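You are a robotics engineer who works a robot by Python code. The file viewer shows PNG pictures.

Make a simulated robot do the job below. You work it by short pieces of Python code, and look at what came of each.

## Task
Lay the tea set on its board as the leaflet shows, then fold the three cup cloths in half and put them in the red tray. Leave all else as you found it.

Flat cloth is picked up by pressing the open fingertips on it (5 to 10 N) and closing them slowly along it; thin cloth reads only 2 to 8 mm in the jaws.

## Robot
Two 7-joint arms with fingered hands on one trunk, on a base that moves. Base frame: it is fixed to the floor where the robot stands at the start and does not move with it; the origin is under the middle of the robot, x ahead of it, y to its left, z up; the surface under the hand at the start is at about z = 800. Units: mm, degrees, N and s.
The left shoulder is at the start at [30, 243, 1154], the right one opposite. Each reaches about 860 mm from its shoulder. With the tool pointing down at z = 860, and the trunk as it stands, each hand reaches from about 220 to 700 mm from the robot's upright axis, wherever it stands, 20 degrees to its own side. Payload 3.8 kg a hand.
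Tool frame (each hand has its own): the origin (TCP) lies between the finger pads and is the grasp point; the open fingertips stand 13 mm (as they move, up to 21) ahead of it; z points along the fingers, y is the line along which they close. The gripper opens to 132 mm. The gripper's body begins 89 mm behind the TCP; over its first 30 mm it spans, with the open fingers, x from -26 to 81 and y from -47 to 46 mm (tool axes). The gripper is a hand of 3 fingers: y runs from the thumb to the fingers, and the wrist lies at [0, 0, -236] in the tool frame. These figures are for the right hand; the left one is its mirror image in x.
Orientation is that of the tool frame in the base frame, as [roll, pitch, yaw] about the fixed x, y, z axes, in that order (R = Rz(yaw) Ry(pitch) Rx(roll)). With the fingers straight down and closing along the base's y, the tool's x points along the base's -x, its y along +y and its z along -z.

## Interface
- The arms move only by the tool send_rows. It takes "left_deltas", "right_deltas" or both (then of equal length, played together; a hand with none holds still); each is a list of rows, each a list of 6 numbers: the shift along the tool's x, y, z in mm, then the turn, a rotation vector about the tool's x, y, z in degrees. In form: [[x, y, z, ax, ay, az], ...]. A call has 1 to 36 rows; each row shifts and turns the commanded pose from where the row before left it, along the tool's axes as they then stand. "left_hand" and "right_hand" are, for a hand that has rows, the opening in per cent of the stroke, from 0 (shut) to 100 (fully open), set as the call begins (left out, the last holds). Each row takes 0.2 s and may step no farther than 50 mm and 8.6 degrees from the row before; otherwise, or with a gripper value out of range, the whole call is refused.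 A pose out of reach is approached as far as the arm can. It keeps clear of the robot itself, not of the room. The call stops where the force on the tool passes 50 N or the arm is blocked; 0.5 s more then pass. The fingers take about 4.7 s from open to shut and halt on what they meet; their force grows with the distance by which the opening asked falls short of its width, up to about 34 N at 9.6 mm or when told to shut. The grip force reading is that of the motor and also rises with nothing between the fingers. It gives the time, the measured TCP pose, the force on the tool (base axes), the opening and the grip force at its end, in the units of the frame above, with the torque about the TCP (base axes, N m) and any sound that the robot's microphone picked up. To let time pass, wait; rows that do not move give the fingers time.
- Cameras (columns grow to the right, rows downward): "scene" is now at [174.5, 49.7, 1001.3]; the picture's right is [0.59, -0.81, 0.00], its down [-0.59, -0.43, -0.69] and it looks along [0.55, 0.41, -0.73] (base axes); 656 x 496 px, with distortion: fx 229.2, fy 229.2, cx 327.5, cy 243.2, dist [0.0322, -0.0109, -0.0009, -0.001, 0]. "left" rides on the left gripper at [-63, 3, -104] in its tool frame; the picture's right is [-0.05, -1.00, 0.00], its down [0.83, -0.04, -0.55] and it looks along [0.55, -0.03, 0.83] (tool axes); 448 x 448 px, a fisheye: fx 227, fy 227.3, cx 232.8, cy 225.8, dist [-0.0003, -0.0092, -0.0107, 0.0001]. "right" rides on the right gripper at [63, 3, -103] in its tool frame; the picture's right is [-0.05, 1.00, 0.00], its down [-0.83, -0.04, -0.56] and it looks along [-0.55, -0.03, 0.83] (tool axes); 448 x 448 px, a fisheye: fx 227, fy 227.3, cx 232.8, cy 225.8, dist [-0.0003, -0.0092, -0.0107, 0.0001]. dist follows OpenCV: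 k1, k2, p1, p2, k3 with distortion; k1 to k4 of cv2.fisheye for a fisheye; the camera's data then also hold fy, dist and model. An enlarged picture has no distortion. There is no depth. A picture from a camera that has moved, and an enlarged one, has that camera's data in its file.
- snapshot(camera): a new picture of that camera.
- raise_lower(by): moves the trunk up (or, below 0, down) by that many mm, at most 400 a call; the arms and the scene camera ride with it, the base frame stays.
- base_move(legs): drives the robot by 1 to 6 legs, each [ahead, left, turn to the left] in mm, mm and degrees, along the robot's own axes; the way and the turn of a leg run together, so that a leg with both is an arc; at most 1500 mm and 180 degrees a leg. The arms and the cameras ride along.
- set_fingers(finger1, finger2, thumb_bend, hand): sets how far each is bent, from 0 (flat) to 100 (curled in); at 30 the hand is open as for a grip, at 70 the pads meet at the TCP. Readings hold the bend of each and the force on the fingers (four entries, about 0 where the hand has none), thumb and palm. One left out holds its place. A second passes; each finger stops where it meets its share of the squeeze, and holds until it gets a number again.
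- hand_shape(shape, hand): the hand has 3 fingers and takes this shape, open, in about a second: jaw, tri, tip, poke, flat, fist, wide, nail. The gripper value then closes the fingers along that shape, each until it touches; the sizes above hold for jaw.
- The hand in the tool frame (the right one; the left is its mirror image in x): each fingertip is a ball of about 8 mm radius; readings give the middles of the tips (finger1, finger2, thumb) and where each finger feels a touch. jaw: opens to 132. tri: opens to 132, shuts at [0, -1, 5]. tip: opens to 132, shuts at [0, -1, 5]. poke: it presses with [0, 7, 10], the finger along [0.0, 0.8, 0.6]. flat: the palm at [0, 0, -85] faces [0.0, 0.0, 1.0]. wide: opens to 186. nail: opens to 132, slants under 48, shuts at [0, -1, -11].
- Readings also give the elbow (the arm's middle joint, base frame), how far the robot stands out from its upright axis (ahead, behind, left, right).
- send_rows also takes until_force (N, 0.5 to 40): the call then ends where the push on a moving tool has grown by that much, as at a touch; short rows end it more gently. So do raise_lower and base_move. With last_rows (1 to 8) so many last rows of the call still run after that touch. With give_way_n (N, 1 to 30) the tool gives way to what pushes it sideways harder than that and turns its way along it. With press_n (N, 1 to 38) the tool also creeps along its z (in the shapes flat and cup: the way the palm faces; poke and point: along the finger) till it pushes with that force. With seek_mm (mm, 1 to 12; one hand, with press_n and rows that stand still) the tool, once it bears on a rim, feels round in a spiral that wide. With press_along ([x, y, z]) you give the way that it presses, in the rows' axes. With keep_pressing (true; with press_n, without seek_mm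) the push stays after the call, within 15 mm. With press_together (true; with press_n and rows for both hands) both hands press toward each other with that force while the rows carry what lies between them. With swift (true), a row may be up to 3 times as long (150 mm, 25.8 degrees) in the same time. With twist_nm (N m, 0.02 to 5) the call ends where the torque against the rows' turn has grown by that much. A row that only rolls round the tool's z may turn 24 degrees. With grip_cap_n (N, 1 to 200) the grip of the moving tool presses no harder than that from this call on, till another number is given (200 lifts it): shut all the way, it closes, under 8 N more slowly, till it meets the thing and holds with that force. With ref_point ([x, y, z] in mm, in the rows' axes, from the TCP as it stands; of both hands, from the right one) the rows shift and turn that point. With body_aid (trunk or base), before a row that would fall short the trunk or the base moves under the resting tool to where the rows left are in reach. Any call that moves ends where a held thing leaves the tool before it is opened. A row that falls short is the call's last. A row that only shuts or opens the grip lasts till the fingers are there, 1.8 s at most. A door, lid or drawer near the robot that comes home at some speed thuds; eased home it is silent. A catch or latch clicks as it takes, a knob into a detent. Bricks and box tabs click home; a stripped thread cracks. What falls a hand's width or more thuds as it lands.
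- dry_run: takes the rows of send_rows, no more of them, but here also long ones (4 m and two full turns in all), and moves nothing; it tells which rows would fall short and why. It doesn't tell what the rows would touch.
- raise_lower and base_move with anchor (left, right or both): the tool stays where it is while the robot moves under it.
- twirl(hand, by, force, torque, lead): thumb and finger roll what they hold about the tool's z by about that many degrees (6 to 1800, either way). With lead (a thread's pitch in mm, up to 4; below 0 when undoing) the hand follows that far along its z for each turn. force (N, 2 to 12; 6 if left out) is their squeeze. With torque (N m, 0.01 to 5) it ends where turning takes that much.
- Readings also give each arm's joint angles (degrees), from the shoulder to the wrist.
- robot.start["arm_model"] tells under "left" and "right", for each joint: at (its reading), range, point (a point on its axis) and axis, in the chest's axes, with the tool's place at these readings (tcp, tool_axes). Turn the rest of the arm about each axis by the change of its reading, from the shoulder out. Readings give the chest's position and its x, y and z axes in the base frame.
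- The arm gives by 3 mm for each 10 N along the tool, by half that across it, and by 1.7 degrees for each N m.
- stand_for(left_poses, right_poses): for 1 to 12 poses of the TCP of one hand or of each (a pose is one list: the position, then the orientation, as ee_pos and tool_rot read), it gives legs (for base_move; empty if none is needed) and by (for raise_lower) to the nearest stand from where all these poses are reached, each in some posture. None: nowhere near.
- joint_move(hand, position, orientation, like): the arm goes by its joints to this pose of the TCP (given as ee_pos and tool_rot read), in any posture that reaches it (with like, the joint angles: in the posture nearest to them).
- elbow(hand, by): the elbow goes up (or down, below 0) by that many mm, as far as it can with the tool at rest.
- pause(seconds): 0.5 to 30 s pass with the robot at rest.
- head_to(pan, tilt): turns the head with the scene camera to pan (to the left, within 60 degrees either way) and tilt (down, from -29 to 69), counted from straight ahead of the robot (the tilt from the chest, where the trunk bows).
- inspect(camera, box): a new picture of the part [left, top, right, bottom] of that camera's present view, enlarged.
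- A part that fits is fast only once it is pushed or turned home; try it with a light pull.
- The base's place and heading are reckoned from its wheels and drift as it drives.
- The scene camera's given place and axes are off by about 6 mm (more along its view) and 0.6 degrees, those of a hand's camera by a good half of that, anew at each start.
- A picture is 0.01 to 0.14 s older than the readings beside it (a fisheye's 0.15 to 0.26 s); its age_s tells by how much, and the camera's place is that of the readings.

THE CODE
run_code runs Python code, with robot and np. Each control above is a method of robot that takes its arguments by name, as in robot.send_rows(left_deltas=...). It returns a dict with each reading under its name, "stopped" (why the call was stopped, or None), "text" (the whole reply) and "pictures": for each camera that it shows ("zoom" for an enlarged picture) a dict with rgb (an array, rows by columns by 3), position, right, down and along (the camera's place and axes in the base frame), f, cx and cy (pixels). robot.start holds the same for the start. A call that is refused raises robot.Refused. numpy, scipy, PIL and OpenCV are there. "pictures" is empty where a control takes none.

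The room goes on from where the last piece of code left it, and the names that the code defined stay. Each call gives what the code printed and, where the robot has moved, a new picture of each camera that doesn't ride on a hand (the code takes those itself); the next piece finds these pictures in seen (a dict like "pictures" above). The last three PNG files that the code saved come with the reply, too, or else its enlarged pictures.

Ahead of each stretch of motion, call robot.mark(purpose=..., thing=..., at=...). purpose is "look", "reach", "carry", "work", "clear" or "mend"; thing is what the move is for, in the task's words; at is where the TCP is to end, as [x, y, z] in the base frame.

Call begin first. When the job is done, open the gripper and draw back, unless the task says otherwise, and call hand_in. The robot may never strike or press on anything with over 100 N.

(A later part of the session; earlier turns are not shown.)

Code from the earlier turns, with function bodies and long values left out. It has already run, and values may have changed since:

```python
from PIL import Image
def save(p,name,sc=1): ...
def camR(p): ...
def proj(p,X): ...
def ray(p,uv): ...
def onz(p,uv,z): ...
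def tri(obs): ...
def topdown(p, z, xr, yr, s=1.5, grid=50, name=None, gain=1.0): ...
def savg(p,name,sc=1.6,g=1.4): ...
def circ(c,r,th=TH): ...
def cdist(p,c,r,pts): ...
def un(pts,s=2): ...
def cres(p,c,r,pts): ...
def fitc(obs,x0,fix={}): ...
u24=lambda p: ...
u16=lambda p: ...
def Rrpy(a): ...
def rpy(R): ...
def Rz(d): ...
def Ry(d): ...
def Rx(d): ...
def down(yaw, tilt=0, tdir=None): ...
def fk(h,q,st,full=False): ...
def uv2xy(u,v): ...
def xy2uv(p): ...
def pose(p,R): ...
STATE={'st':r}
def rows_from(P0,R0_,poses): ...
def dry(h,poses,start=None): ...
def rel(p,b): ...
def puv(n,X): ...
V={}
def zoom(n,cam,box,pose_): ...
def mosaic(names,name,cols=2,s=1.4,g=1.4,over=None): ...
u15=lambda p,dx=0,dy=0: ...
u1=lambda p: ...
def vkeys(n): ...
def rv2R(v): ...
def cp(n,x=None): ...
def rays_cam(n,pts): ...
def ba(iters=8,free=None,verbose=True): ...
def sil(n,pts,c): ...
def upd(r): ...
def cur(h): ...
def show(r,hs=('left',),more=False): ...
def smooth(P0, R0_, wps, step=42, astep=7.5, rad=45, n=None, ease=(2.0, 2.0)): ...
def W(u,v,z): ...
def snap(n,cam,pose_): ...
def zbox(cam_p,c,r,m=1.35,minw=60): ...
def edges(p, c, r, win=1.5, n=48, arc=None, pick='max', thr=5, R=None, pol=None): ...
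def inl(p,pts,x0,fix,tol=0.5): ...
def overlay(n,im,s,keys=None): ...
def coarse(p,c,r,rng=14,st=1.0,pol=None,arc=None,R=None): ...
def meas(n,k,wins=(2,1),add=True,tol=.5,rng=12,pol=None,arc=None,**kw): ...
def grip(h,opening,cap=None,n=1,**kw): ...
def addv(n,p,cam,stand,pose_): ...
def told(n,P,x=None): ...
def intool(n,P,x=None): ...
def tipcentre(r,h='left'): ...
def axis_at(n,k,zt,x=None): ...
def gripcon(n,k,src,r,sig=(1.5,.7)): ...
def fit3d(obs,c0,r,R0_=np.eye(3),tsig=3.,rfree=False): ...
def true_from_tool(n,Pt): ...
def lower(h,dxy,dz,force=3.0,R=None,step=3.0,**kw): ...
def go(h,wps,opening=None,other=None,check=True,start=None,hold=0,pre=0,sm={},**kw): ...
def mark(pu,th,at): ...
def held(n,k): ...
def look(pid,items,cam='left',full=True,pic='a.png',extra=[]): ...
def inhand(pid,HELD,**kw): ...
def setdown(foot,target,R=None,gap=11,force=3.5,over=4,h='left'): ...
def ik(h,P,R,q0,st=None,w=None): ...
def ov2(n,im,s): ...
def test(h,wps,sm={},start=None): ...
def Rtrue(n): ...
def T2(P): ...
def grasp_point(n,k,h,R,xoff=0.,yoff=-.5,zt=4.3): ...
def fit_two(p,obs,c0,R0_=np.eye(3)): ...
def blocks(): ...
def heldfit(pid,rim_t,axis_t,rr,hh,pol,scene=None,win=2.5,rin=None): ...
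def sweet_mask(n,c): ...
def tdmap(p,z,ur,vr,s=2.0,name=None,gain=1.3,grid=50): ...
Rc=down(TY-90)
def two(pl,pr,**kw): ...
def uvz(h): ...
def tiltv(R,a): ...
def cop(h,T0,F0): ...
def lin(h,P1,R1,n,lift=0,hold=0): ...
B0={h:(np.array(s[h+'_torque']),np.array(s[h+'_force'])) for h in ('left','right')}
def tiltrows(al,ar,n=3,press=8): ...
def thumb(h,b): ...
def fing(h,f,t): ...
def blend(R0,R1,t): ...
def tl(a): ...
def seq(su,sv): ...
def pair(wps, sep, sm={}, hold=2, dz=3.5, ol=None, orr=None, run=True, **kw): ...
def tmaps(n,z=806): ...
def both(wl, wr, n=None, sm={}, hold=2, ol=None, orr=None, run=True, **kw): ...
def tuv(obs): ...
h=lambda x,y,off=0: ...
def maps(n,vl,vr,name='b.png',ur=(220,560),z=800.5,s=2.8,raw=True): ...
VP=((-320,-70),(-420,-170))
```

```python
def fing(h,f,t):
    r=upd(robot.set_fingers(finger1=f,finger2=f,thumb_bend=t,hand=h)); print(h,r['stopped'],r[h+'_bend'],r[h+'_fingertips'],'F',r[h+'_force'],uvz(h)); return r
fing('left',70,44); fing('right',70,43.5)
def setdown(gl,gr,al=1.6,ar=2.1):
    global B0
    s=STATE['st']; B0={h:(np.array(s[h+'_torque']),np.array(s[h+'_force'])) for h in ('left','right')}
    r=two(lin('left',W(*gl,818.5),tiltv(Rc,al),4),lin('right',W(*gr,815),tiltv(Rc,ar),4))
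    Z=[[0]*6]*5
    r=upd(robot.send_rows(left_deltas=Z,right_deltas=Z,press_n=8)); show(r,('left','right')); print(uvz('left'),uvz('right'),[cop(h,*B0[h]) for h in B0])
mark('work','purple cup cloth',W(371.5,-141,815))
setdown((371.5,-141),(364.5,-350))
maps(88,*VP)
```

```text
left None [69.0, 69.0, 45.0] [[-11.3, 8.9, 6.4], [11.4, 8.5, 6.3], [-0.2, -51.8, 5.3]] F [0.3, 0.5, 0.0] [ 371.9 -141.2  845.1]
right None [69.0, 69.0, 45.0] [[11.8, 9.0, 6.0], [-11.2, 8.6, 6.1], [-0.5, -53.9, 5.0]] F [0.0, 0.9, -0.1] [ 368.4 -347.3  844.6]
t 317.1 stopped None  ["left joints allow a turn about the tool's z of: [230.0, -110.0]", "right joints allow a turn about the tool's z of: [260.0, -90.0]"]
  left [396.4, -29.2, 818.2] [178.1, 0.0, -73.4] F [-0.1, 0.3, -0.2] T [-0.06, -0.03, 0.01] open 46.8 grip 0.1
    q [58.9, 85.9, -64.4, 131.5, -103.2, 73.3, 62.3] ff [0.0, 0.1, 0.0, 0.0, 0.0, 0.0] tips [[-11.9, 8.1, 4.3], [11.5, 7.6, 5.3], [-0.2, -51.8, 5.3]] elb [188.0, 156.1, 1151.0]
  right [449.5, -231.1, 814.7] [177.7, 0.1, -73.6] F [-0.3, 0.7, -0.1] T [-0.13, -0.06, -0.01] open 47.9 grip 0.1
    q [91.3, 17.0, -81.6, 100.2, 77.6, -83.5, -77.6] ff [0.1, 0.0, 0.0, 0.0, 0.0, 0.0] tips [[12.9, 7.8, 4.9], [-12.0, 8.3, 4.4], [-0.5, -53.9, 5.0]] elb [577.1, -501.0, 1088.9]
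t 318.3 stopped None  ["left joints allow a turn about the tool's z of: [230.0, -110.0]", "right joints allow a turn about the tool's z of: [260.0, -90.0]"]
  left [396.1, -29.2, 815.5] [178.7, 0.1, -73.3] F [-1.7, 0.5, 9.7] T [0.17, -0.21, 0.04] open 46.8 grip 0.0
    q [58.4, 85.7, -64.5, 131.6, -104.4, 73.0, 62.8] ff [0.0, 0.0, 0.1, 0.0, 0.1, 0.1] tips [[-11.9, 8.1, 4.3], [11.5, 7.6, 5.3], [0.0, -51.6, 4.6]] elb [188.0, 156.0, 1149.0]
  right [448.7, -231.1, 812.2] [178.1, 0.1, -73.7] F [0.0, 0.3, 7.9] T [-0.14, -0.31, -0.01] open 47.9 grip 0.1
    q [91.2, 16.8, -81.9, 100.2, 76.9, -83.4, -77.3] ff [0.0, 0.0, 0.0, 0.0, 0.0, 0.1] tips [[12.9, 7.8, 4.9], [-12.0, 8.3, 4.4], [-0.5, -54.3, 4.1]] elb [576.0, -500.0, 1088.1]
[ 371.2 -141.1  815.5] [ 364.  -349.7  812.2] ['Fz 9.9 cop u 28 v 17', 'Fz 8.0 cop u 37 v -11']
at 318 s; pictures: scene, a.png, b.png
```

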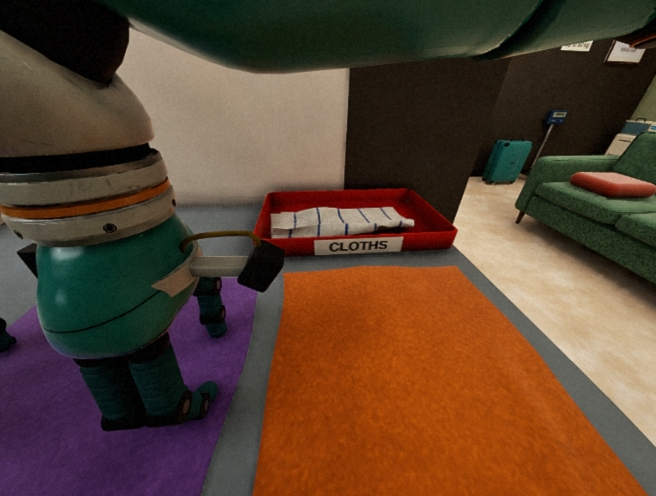

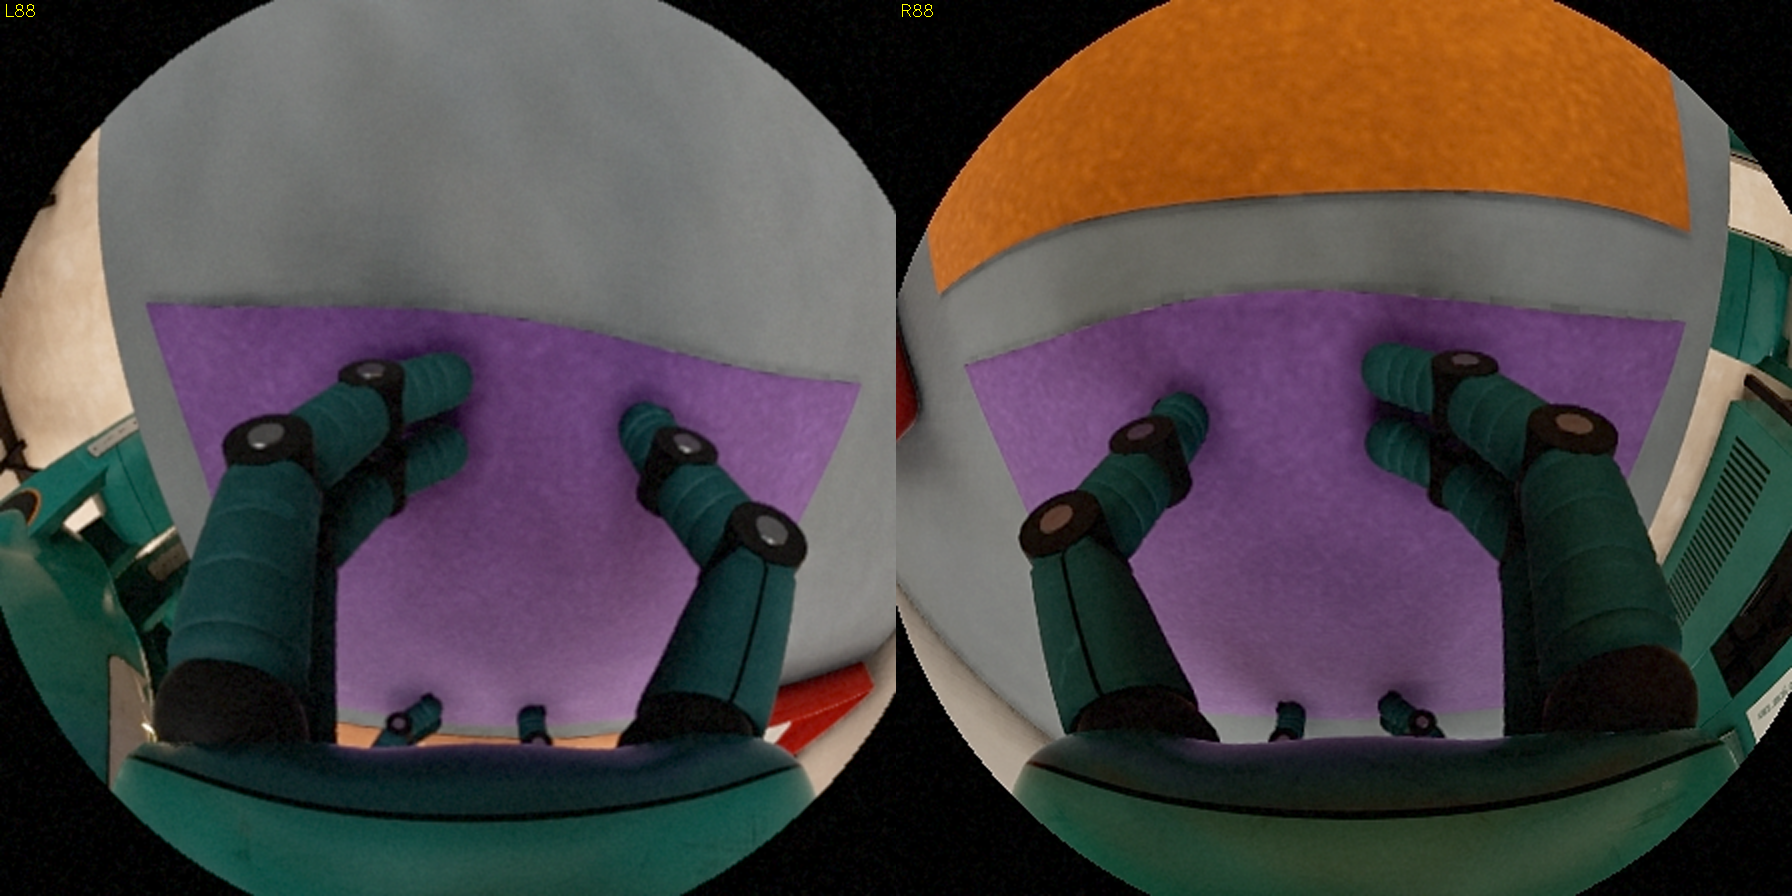

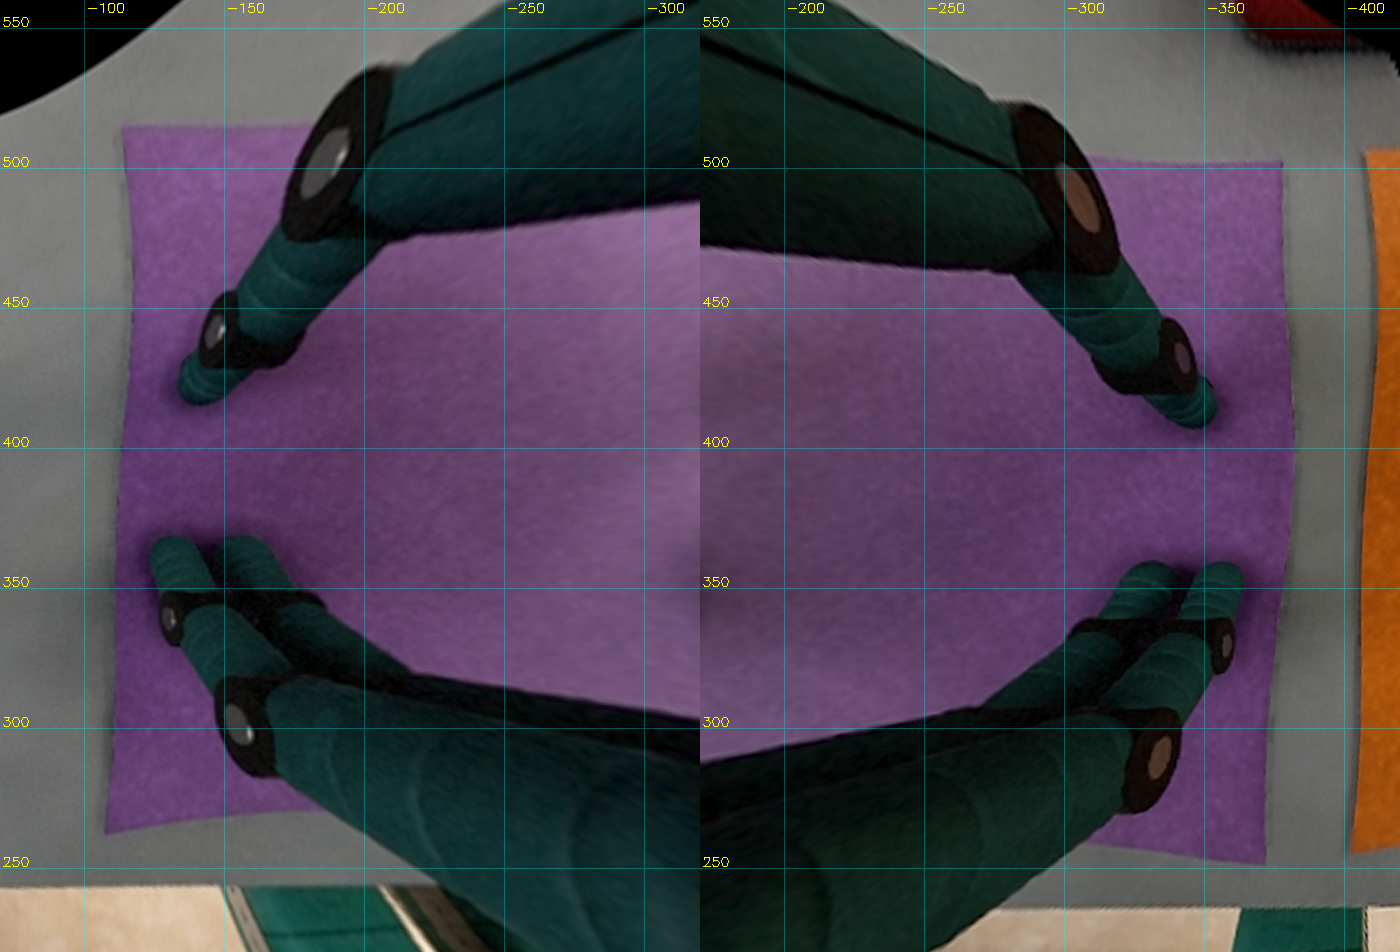

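```python
tiltrows(-.5,-.9,2)
thumb('left',57); thumb('right',57)
maps(89,*VP)
```

```text
None [ 371.  -141.2  815.5] [ 363.9 -349.7  812.1] ['Fz 7.8 cop u 20 v 9', 'Fz 7.9 cop u -3 v -10']
left None [69.0, 70.0, 54.0] [[-11.3, 8.7, 5.9], [11.5, 7.6, 5.3], [0.3, -35.7, 5.5]] grip 0.0 F [0.6, 1.4, 7.1] Fz 7.3 cop u 25 v 8 [0.1, 0.0, 0.1, 0.0, 0.0, 0.1] [ 372.4 -141.2  815.8]
right None [69.0, 70.0, 55.0] [[12.2, 9.0, 4.8], [-12.0, 8.3, 4.4], [0.3, -35.6, 4.8]] grip 0.1 F [0.8, 0.5, 6.9] Fz 7.0 cop u 21 v -9 [0.0, 0.0, 0.0, 0.0, 0.0, 0.0] [ 365.1 -349.7  812.5]
at 321 s; pictures: scene, a.png, b.png
```

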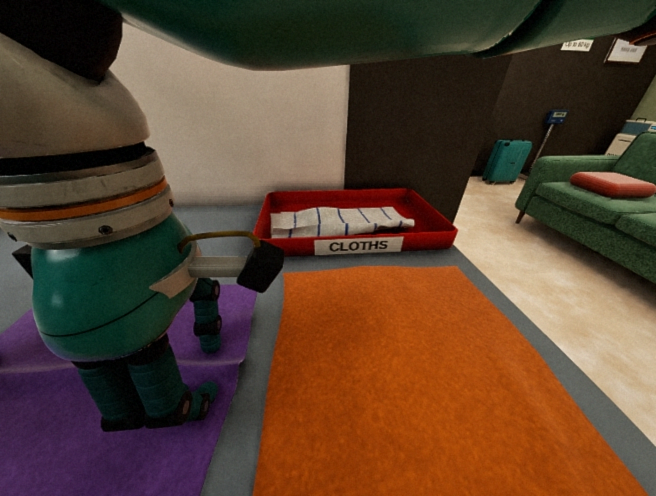

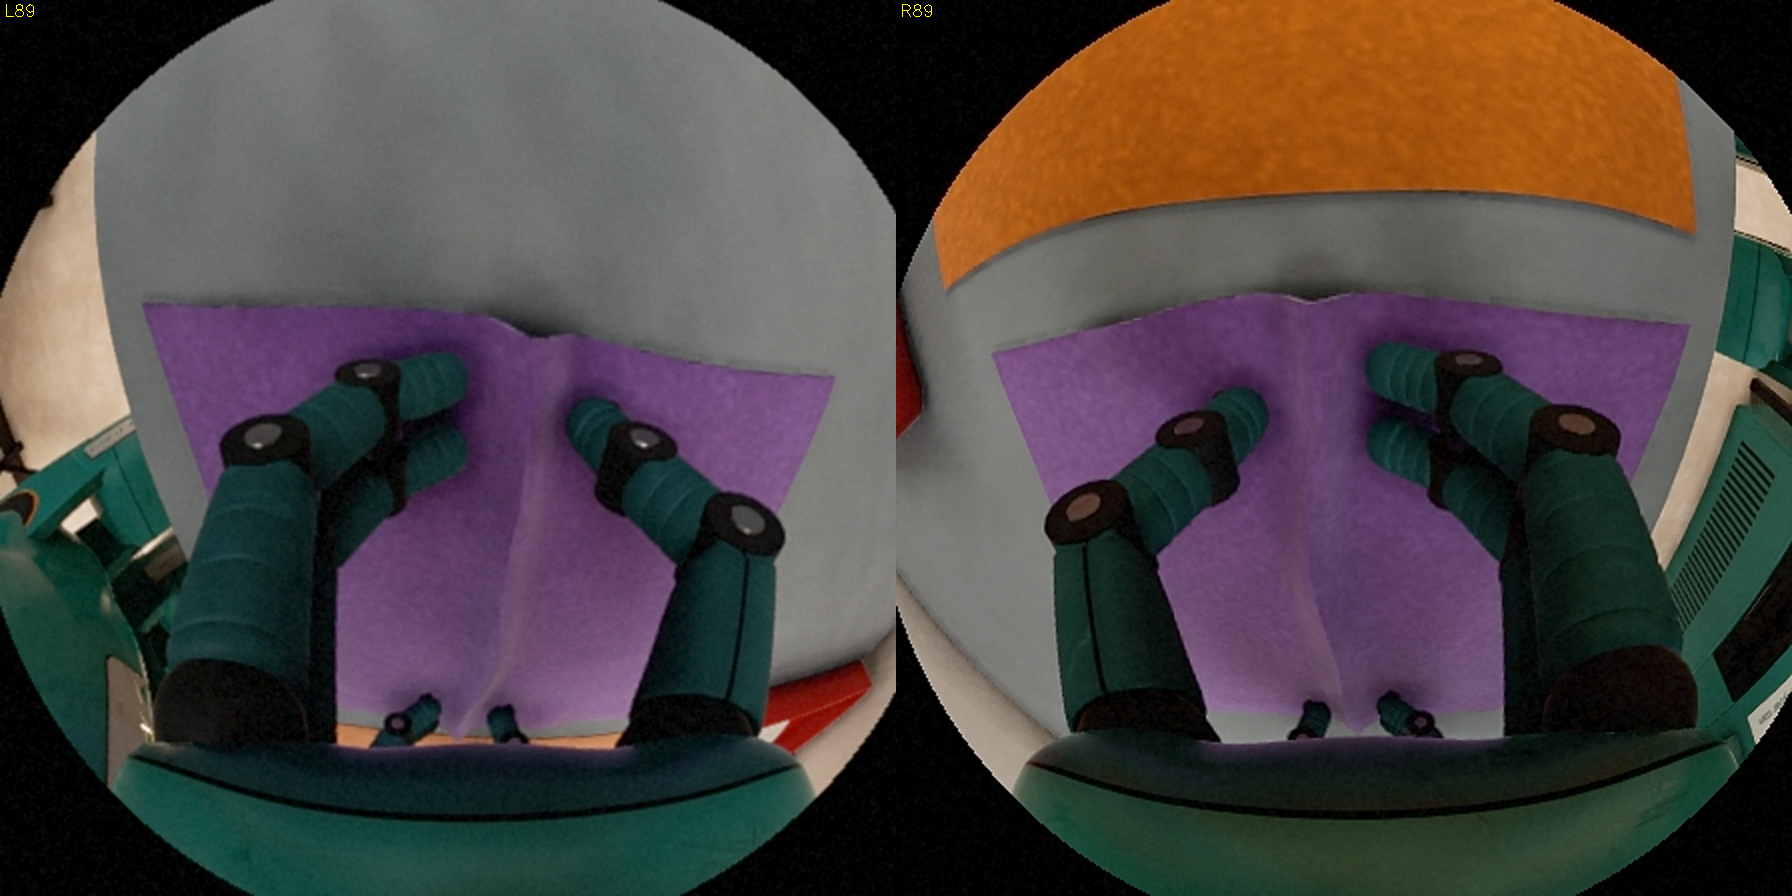

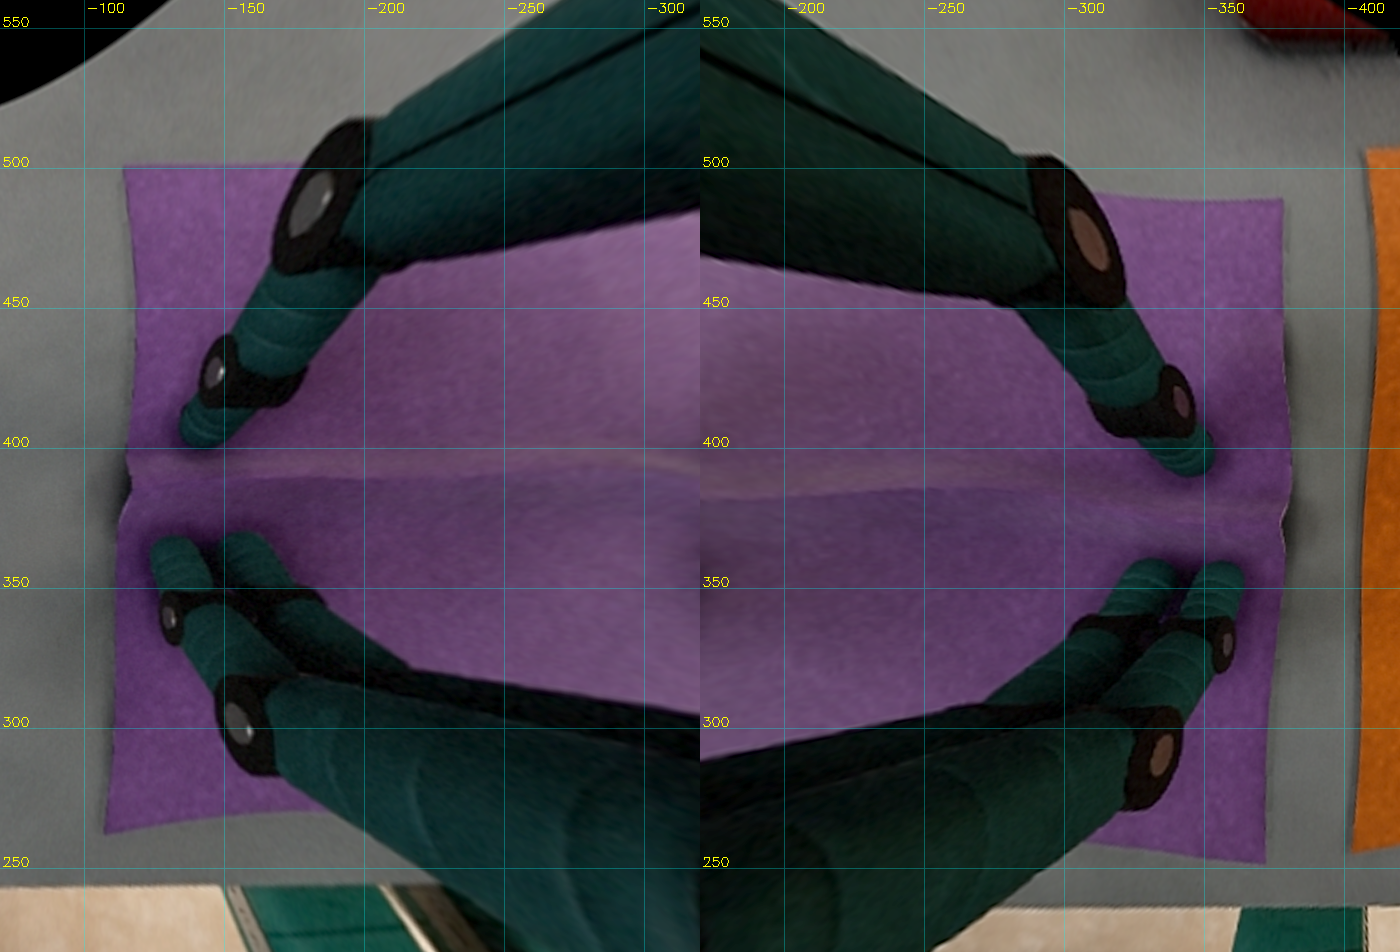

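```python
fing('left',72,78); fing('right',72,78)
maps(90,*VP)
zoom('l90_z','left',[185,135,295,245],'l90'); zoom('r90_z','right',[175,130,285,240],'r90'); mosaic(['l90_z','r90_z'],'a.png',s=2.0,g=1.6)
```

```text
left None [71.0, 71.0, 69.0] [[-11.5, 7.0, 4.8], [12.5, 6.7, 3.8], [0.4, -8.8, 2.6]] F [2.9, -0.2, 4.1] [ 373.  -142.2  814.7]
right None [71.0, 71.0, 69.0] [[12.2, 7.8, 4.5], [-12.9, 7.5, 4.0], [0.0, -7.9, 2.7]] F [1.5, 2.2, 3.0] [ 365.4 -349.7  811.1]
at 323 s; pictures: scene, b.png, a.png
```

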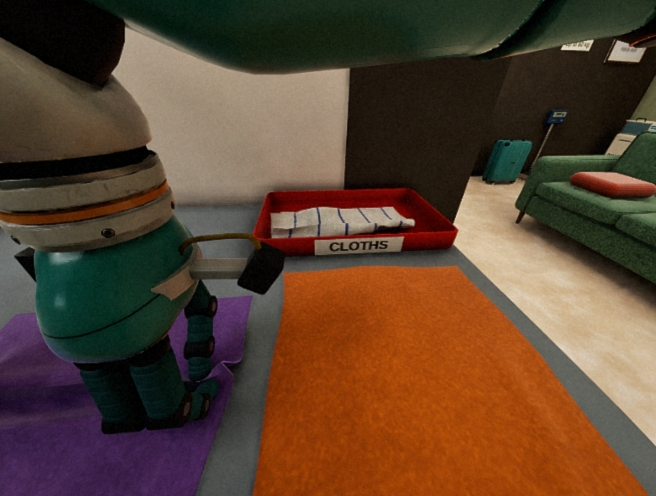

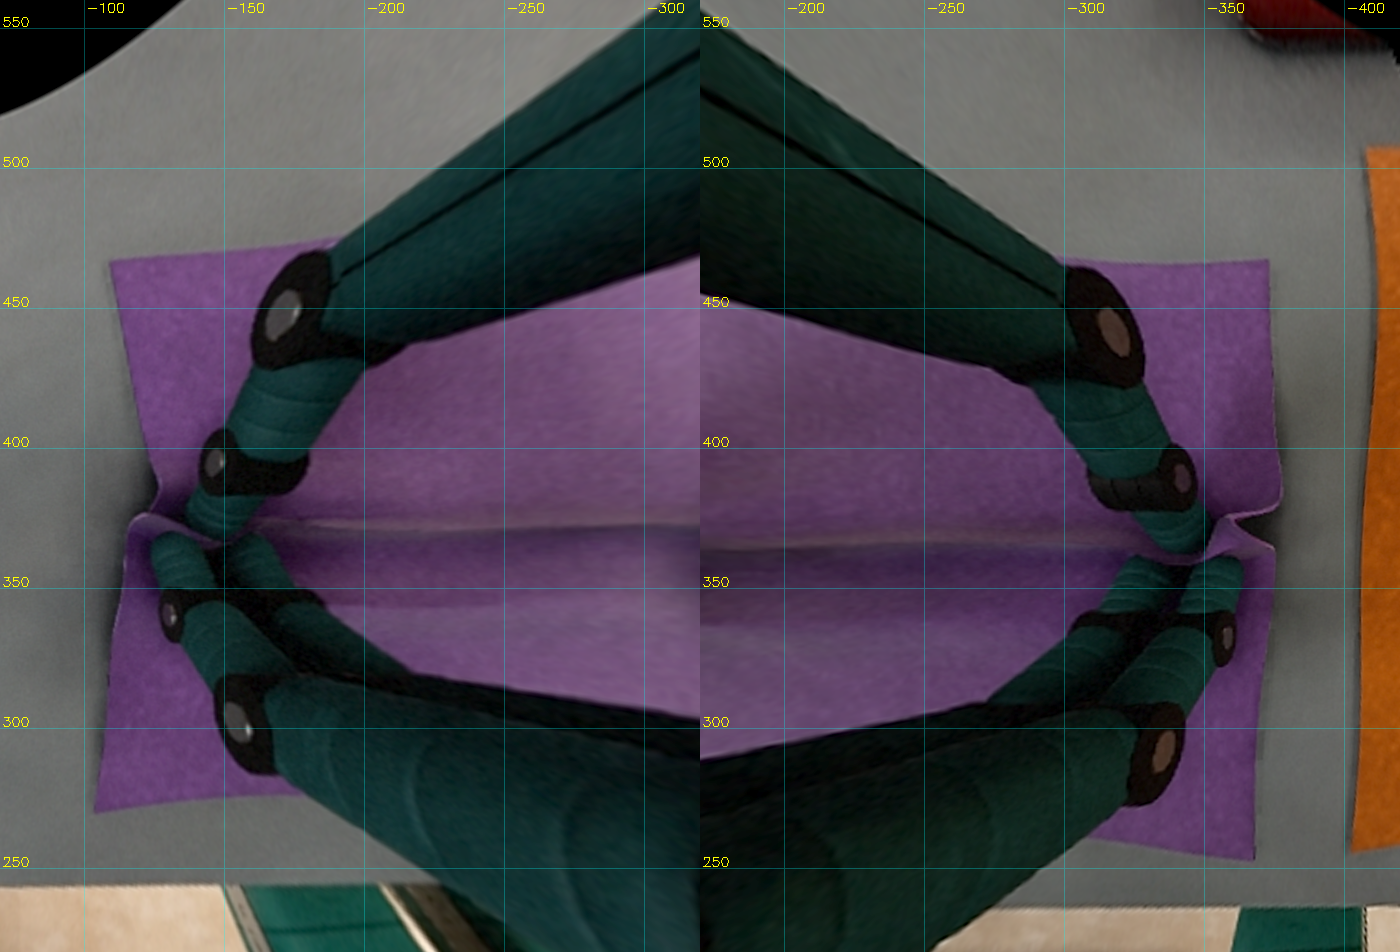

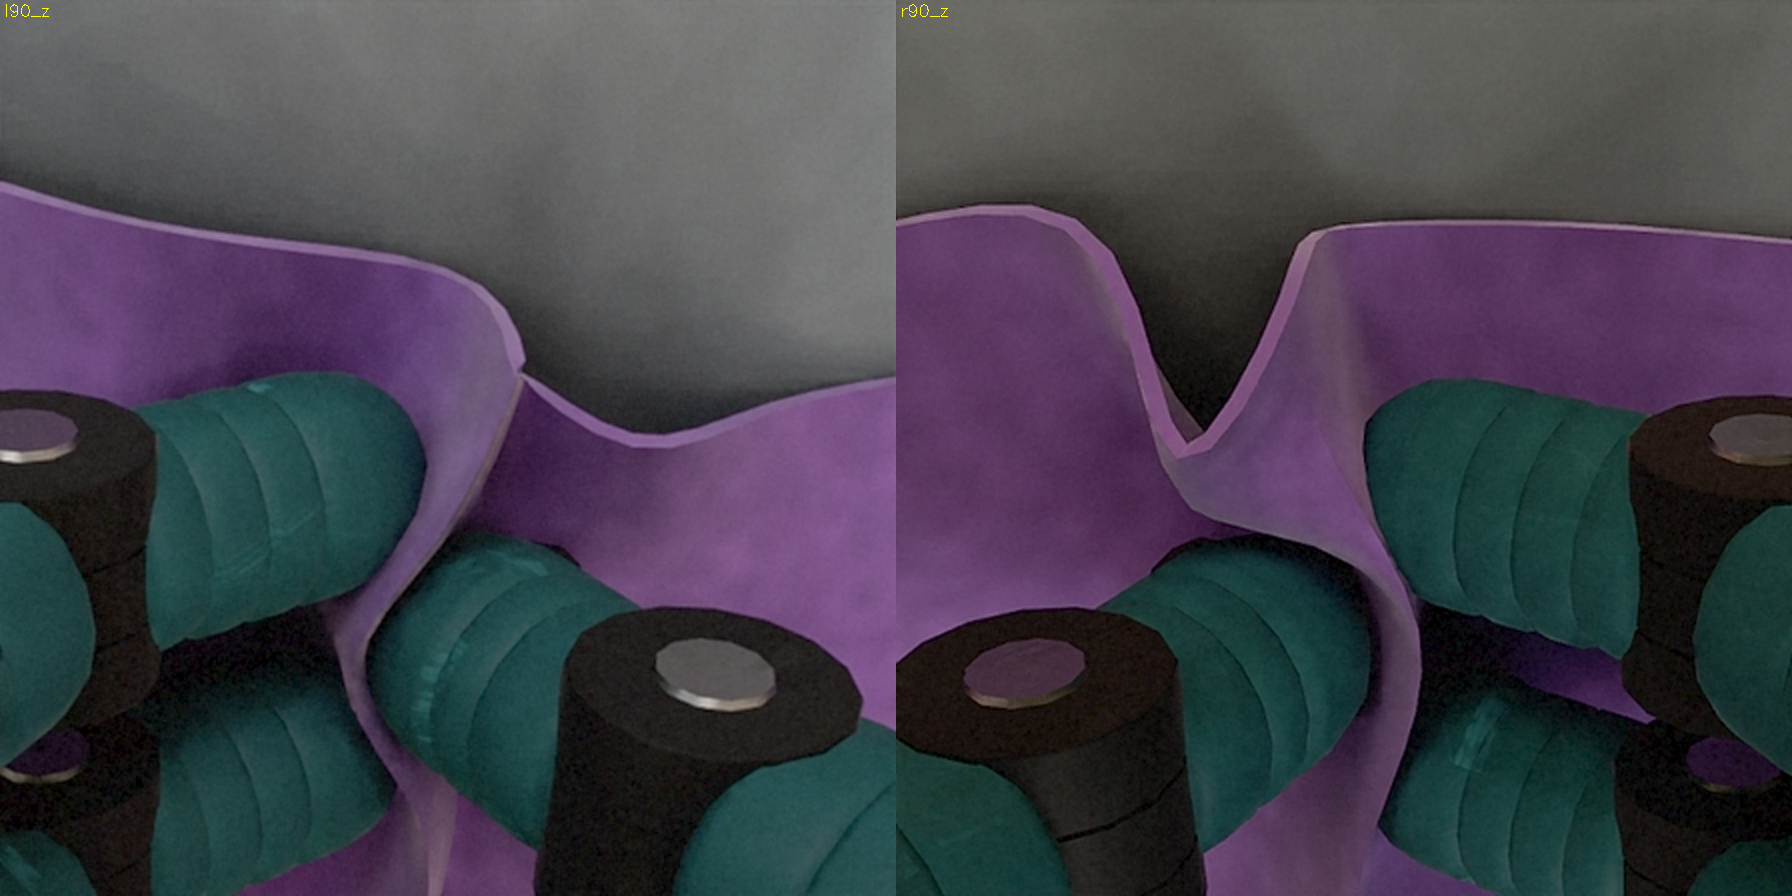

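```python
def lift(thing,H=150,du=0):
    (Pl,Rl),(Pr,Rr)=cur('left'),cur('right')
    zs=np.cumsum([3,5,8,11,14,16,17,17,16,15,13,10,5,0,0]); zs=zs*H/zs[-1]
    mark('work',thing,Pl+[0,0,H])
    e=(uvz('left')[0]-uvz('right')[0])/2
    pl=[(Pl+W(du-e,-1,0)*z/H+[0,0,z],blend(Rl,Rc,z/H)) for z in zs]; pr=[(Pr+W(du+e,0,0)*z/H+[0,0,z],blend(Rr,Rc,z/H)) for z in zs]
    r=two(pl,pr); print(uvz('left'),uvz('right')); return r
r=lift('purple cup cloth',150,du=20)
snap('L91','left','l91'); snap('R91','right','r91'); mosaic(['L91','R91'],'a.png',s=2.0)
snap('s91','scene','s73'); savg(V['s91']['p'],'b.png',2.0)
zoom('l91_z','left',[185,90,295,240],'l91'); zoom('r91_z','right',[165,90,285,240],'r91'); mosaic(['l91_z','r91_z'],'c.png',s=2.0,g=1.6)
```

```text
t 325.6 stopped None  ["left joints allow a turn about the tool's z of: [230.0, -110.0]", "right joints allow a turn about the tool's z of: [250.0, -90.0]"]
  left [412.1, -25.4, 963.2] [179.8, -0.1, -73.3] F [0.2, -0.7, 0.0] T [-0.03, -0.02, 0.0] open 2.5 grip 0.0
    q [72.3, 94.3, -51.3, 133.3, -80.7, 86.1, 58.9] ff [0.1, 0.1, 0.1, 0.1, 0.0, 0.0] tips [[-11.9, 7.8, 5.3], [11.8, 7.8, 3.9], [0.1, -4.1, 1.3]] elb [173.2, 152.8, 1215.0]
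  right [472.6, -224.3, 959.6] [179.8, 0.0, -73.4] F [-0.4, 1.6, -0.4] T [-0.15, -0.03, -0.02] open 5.0 grip 0.1
    q [103.5, 21.3, -68.6, 101.8, 90.7, -94.7, -78.3] ff [0.0, 0.0, 0.0, 0.0, 0.1, 0.0] tips [[12.6, 9.2, 5.5], [-12.5, 8.8, 4.1], [0.5, -5.6, 1.3]] elb [587.2, -498.9, 1171.2]
[ 387.7 -142.1  963.2] [ 388.8 -350.   959.6]
at 327 s; pictures: scene, a.png, b.png, c.png
```

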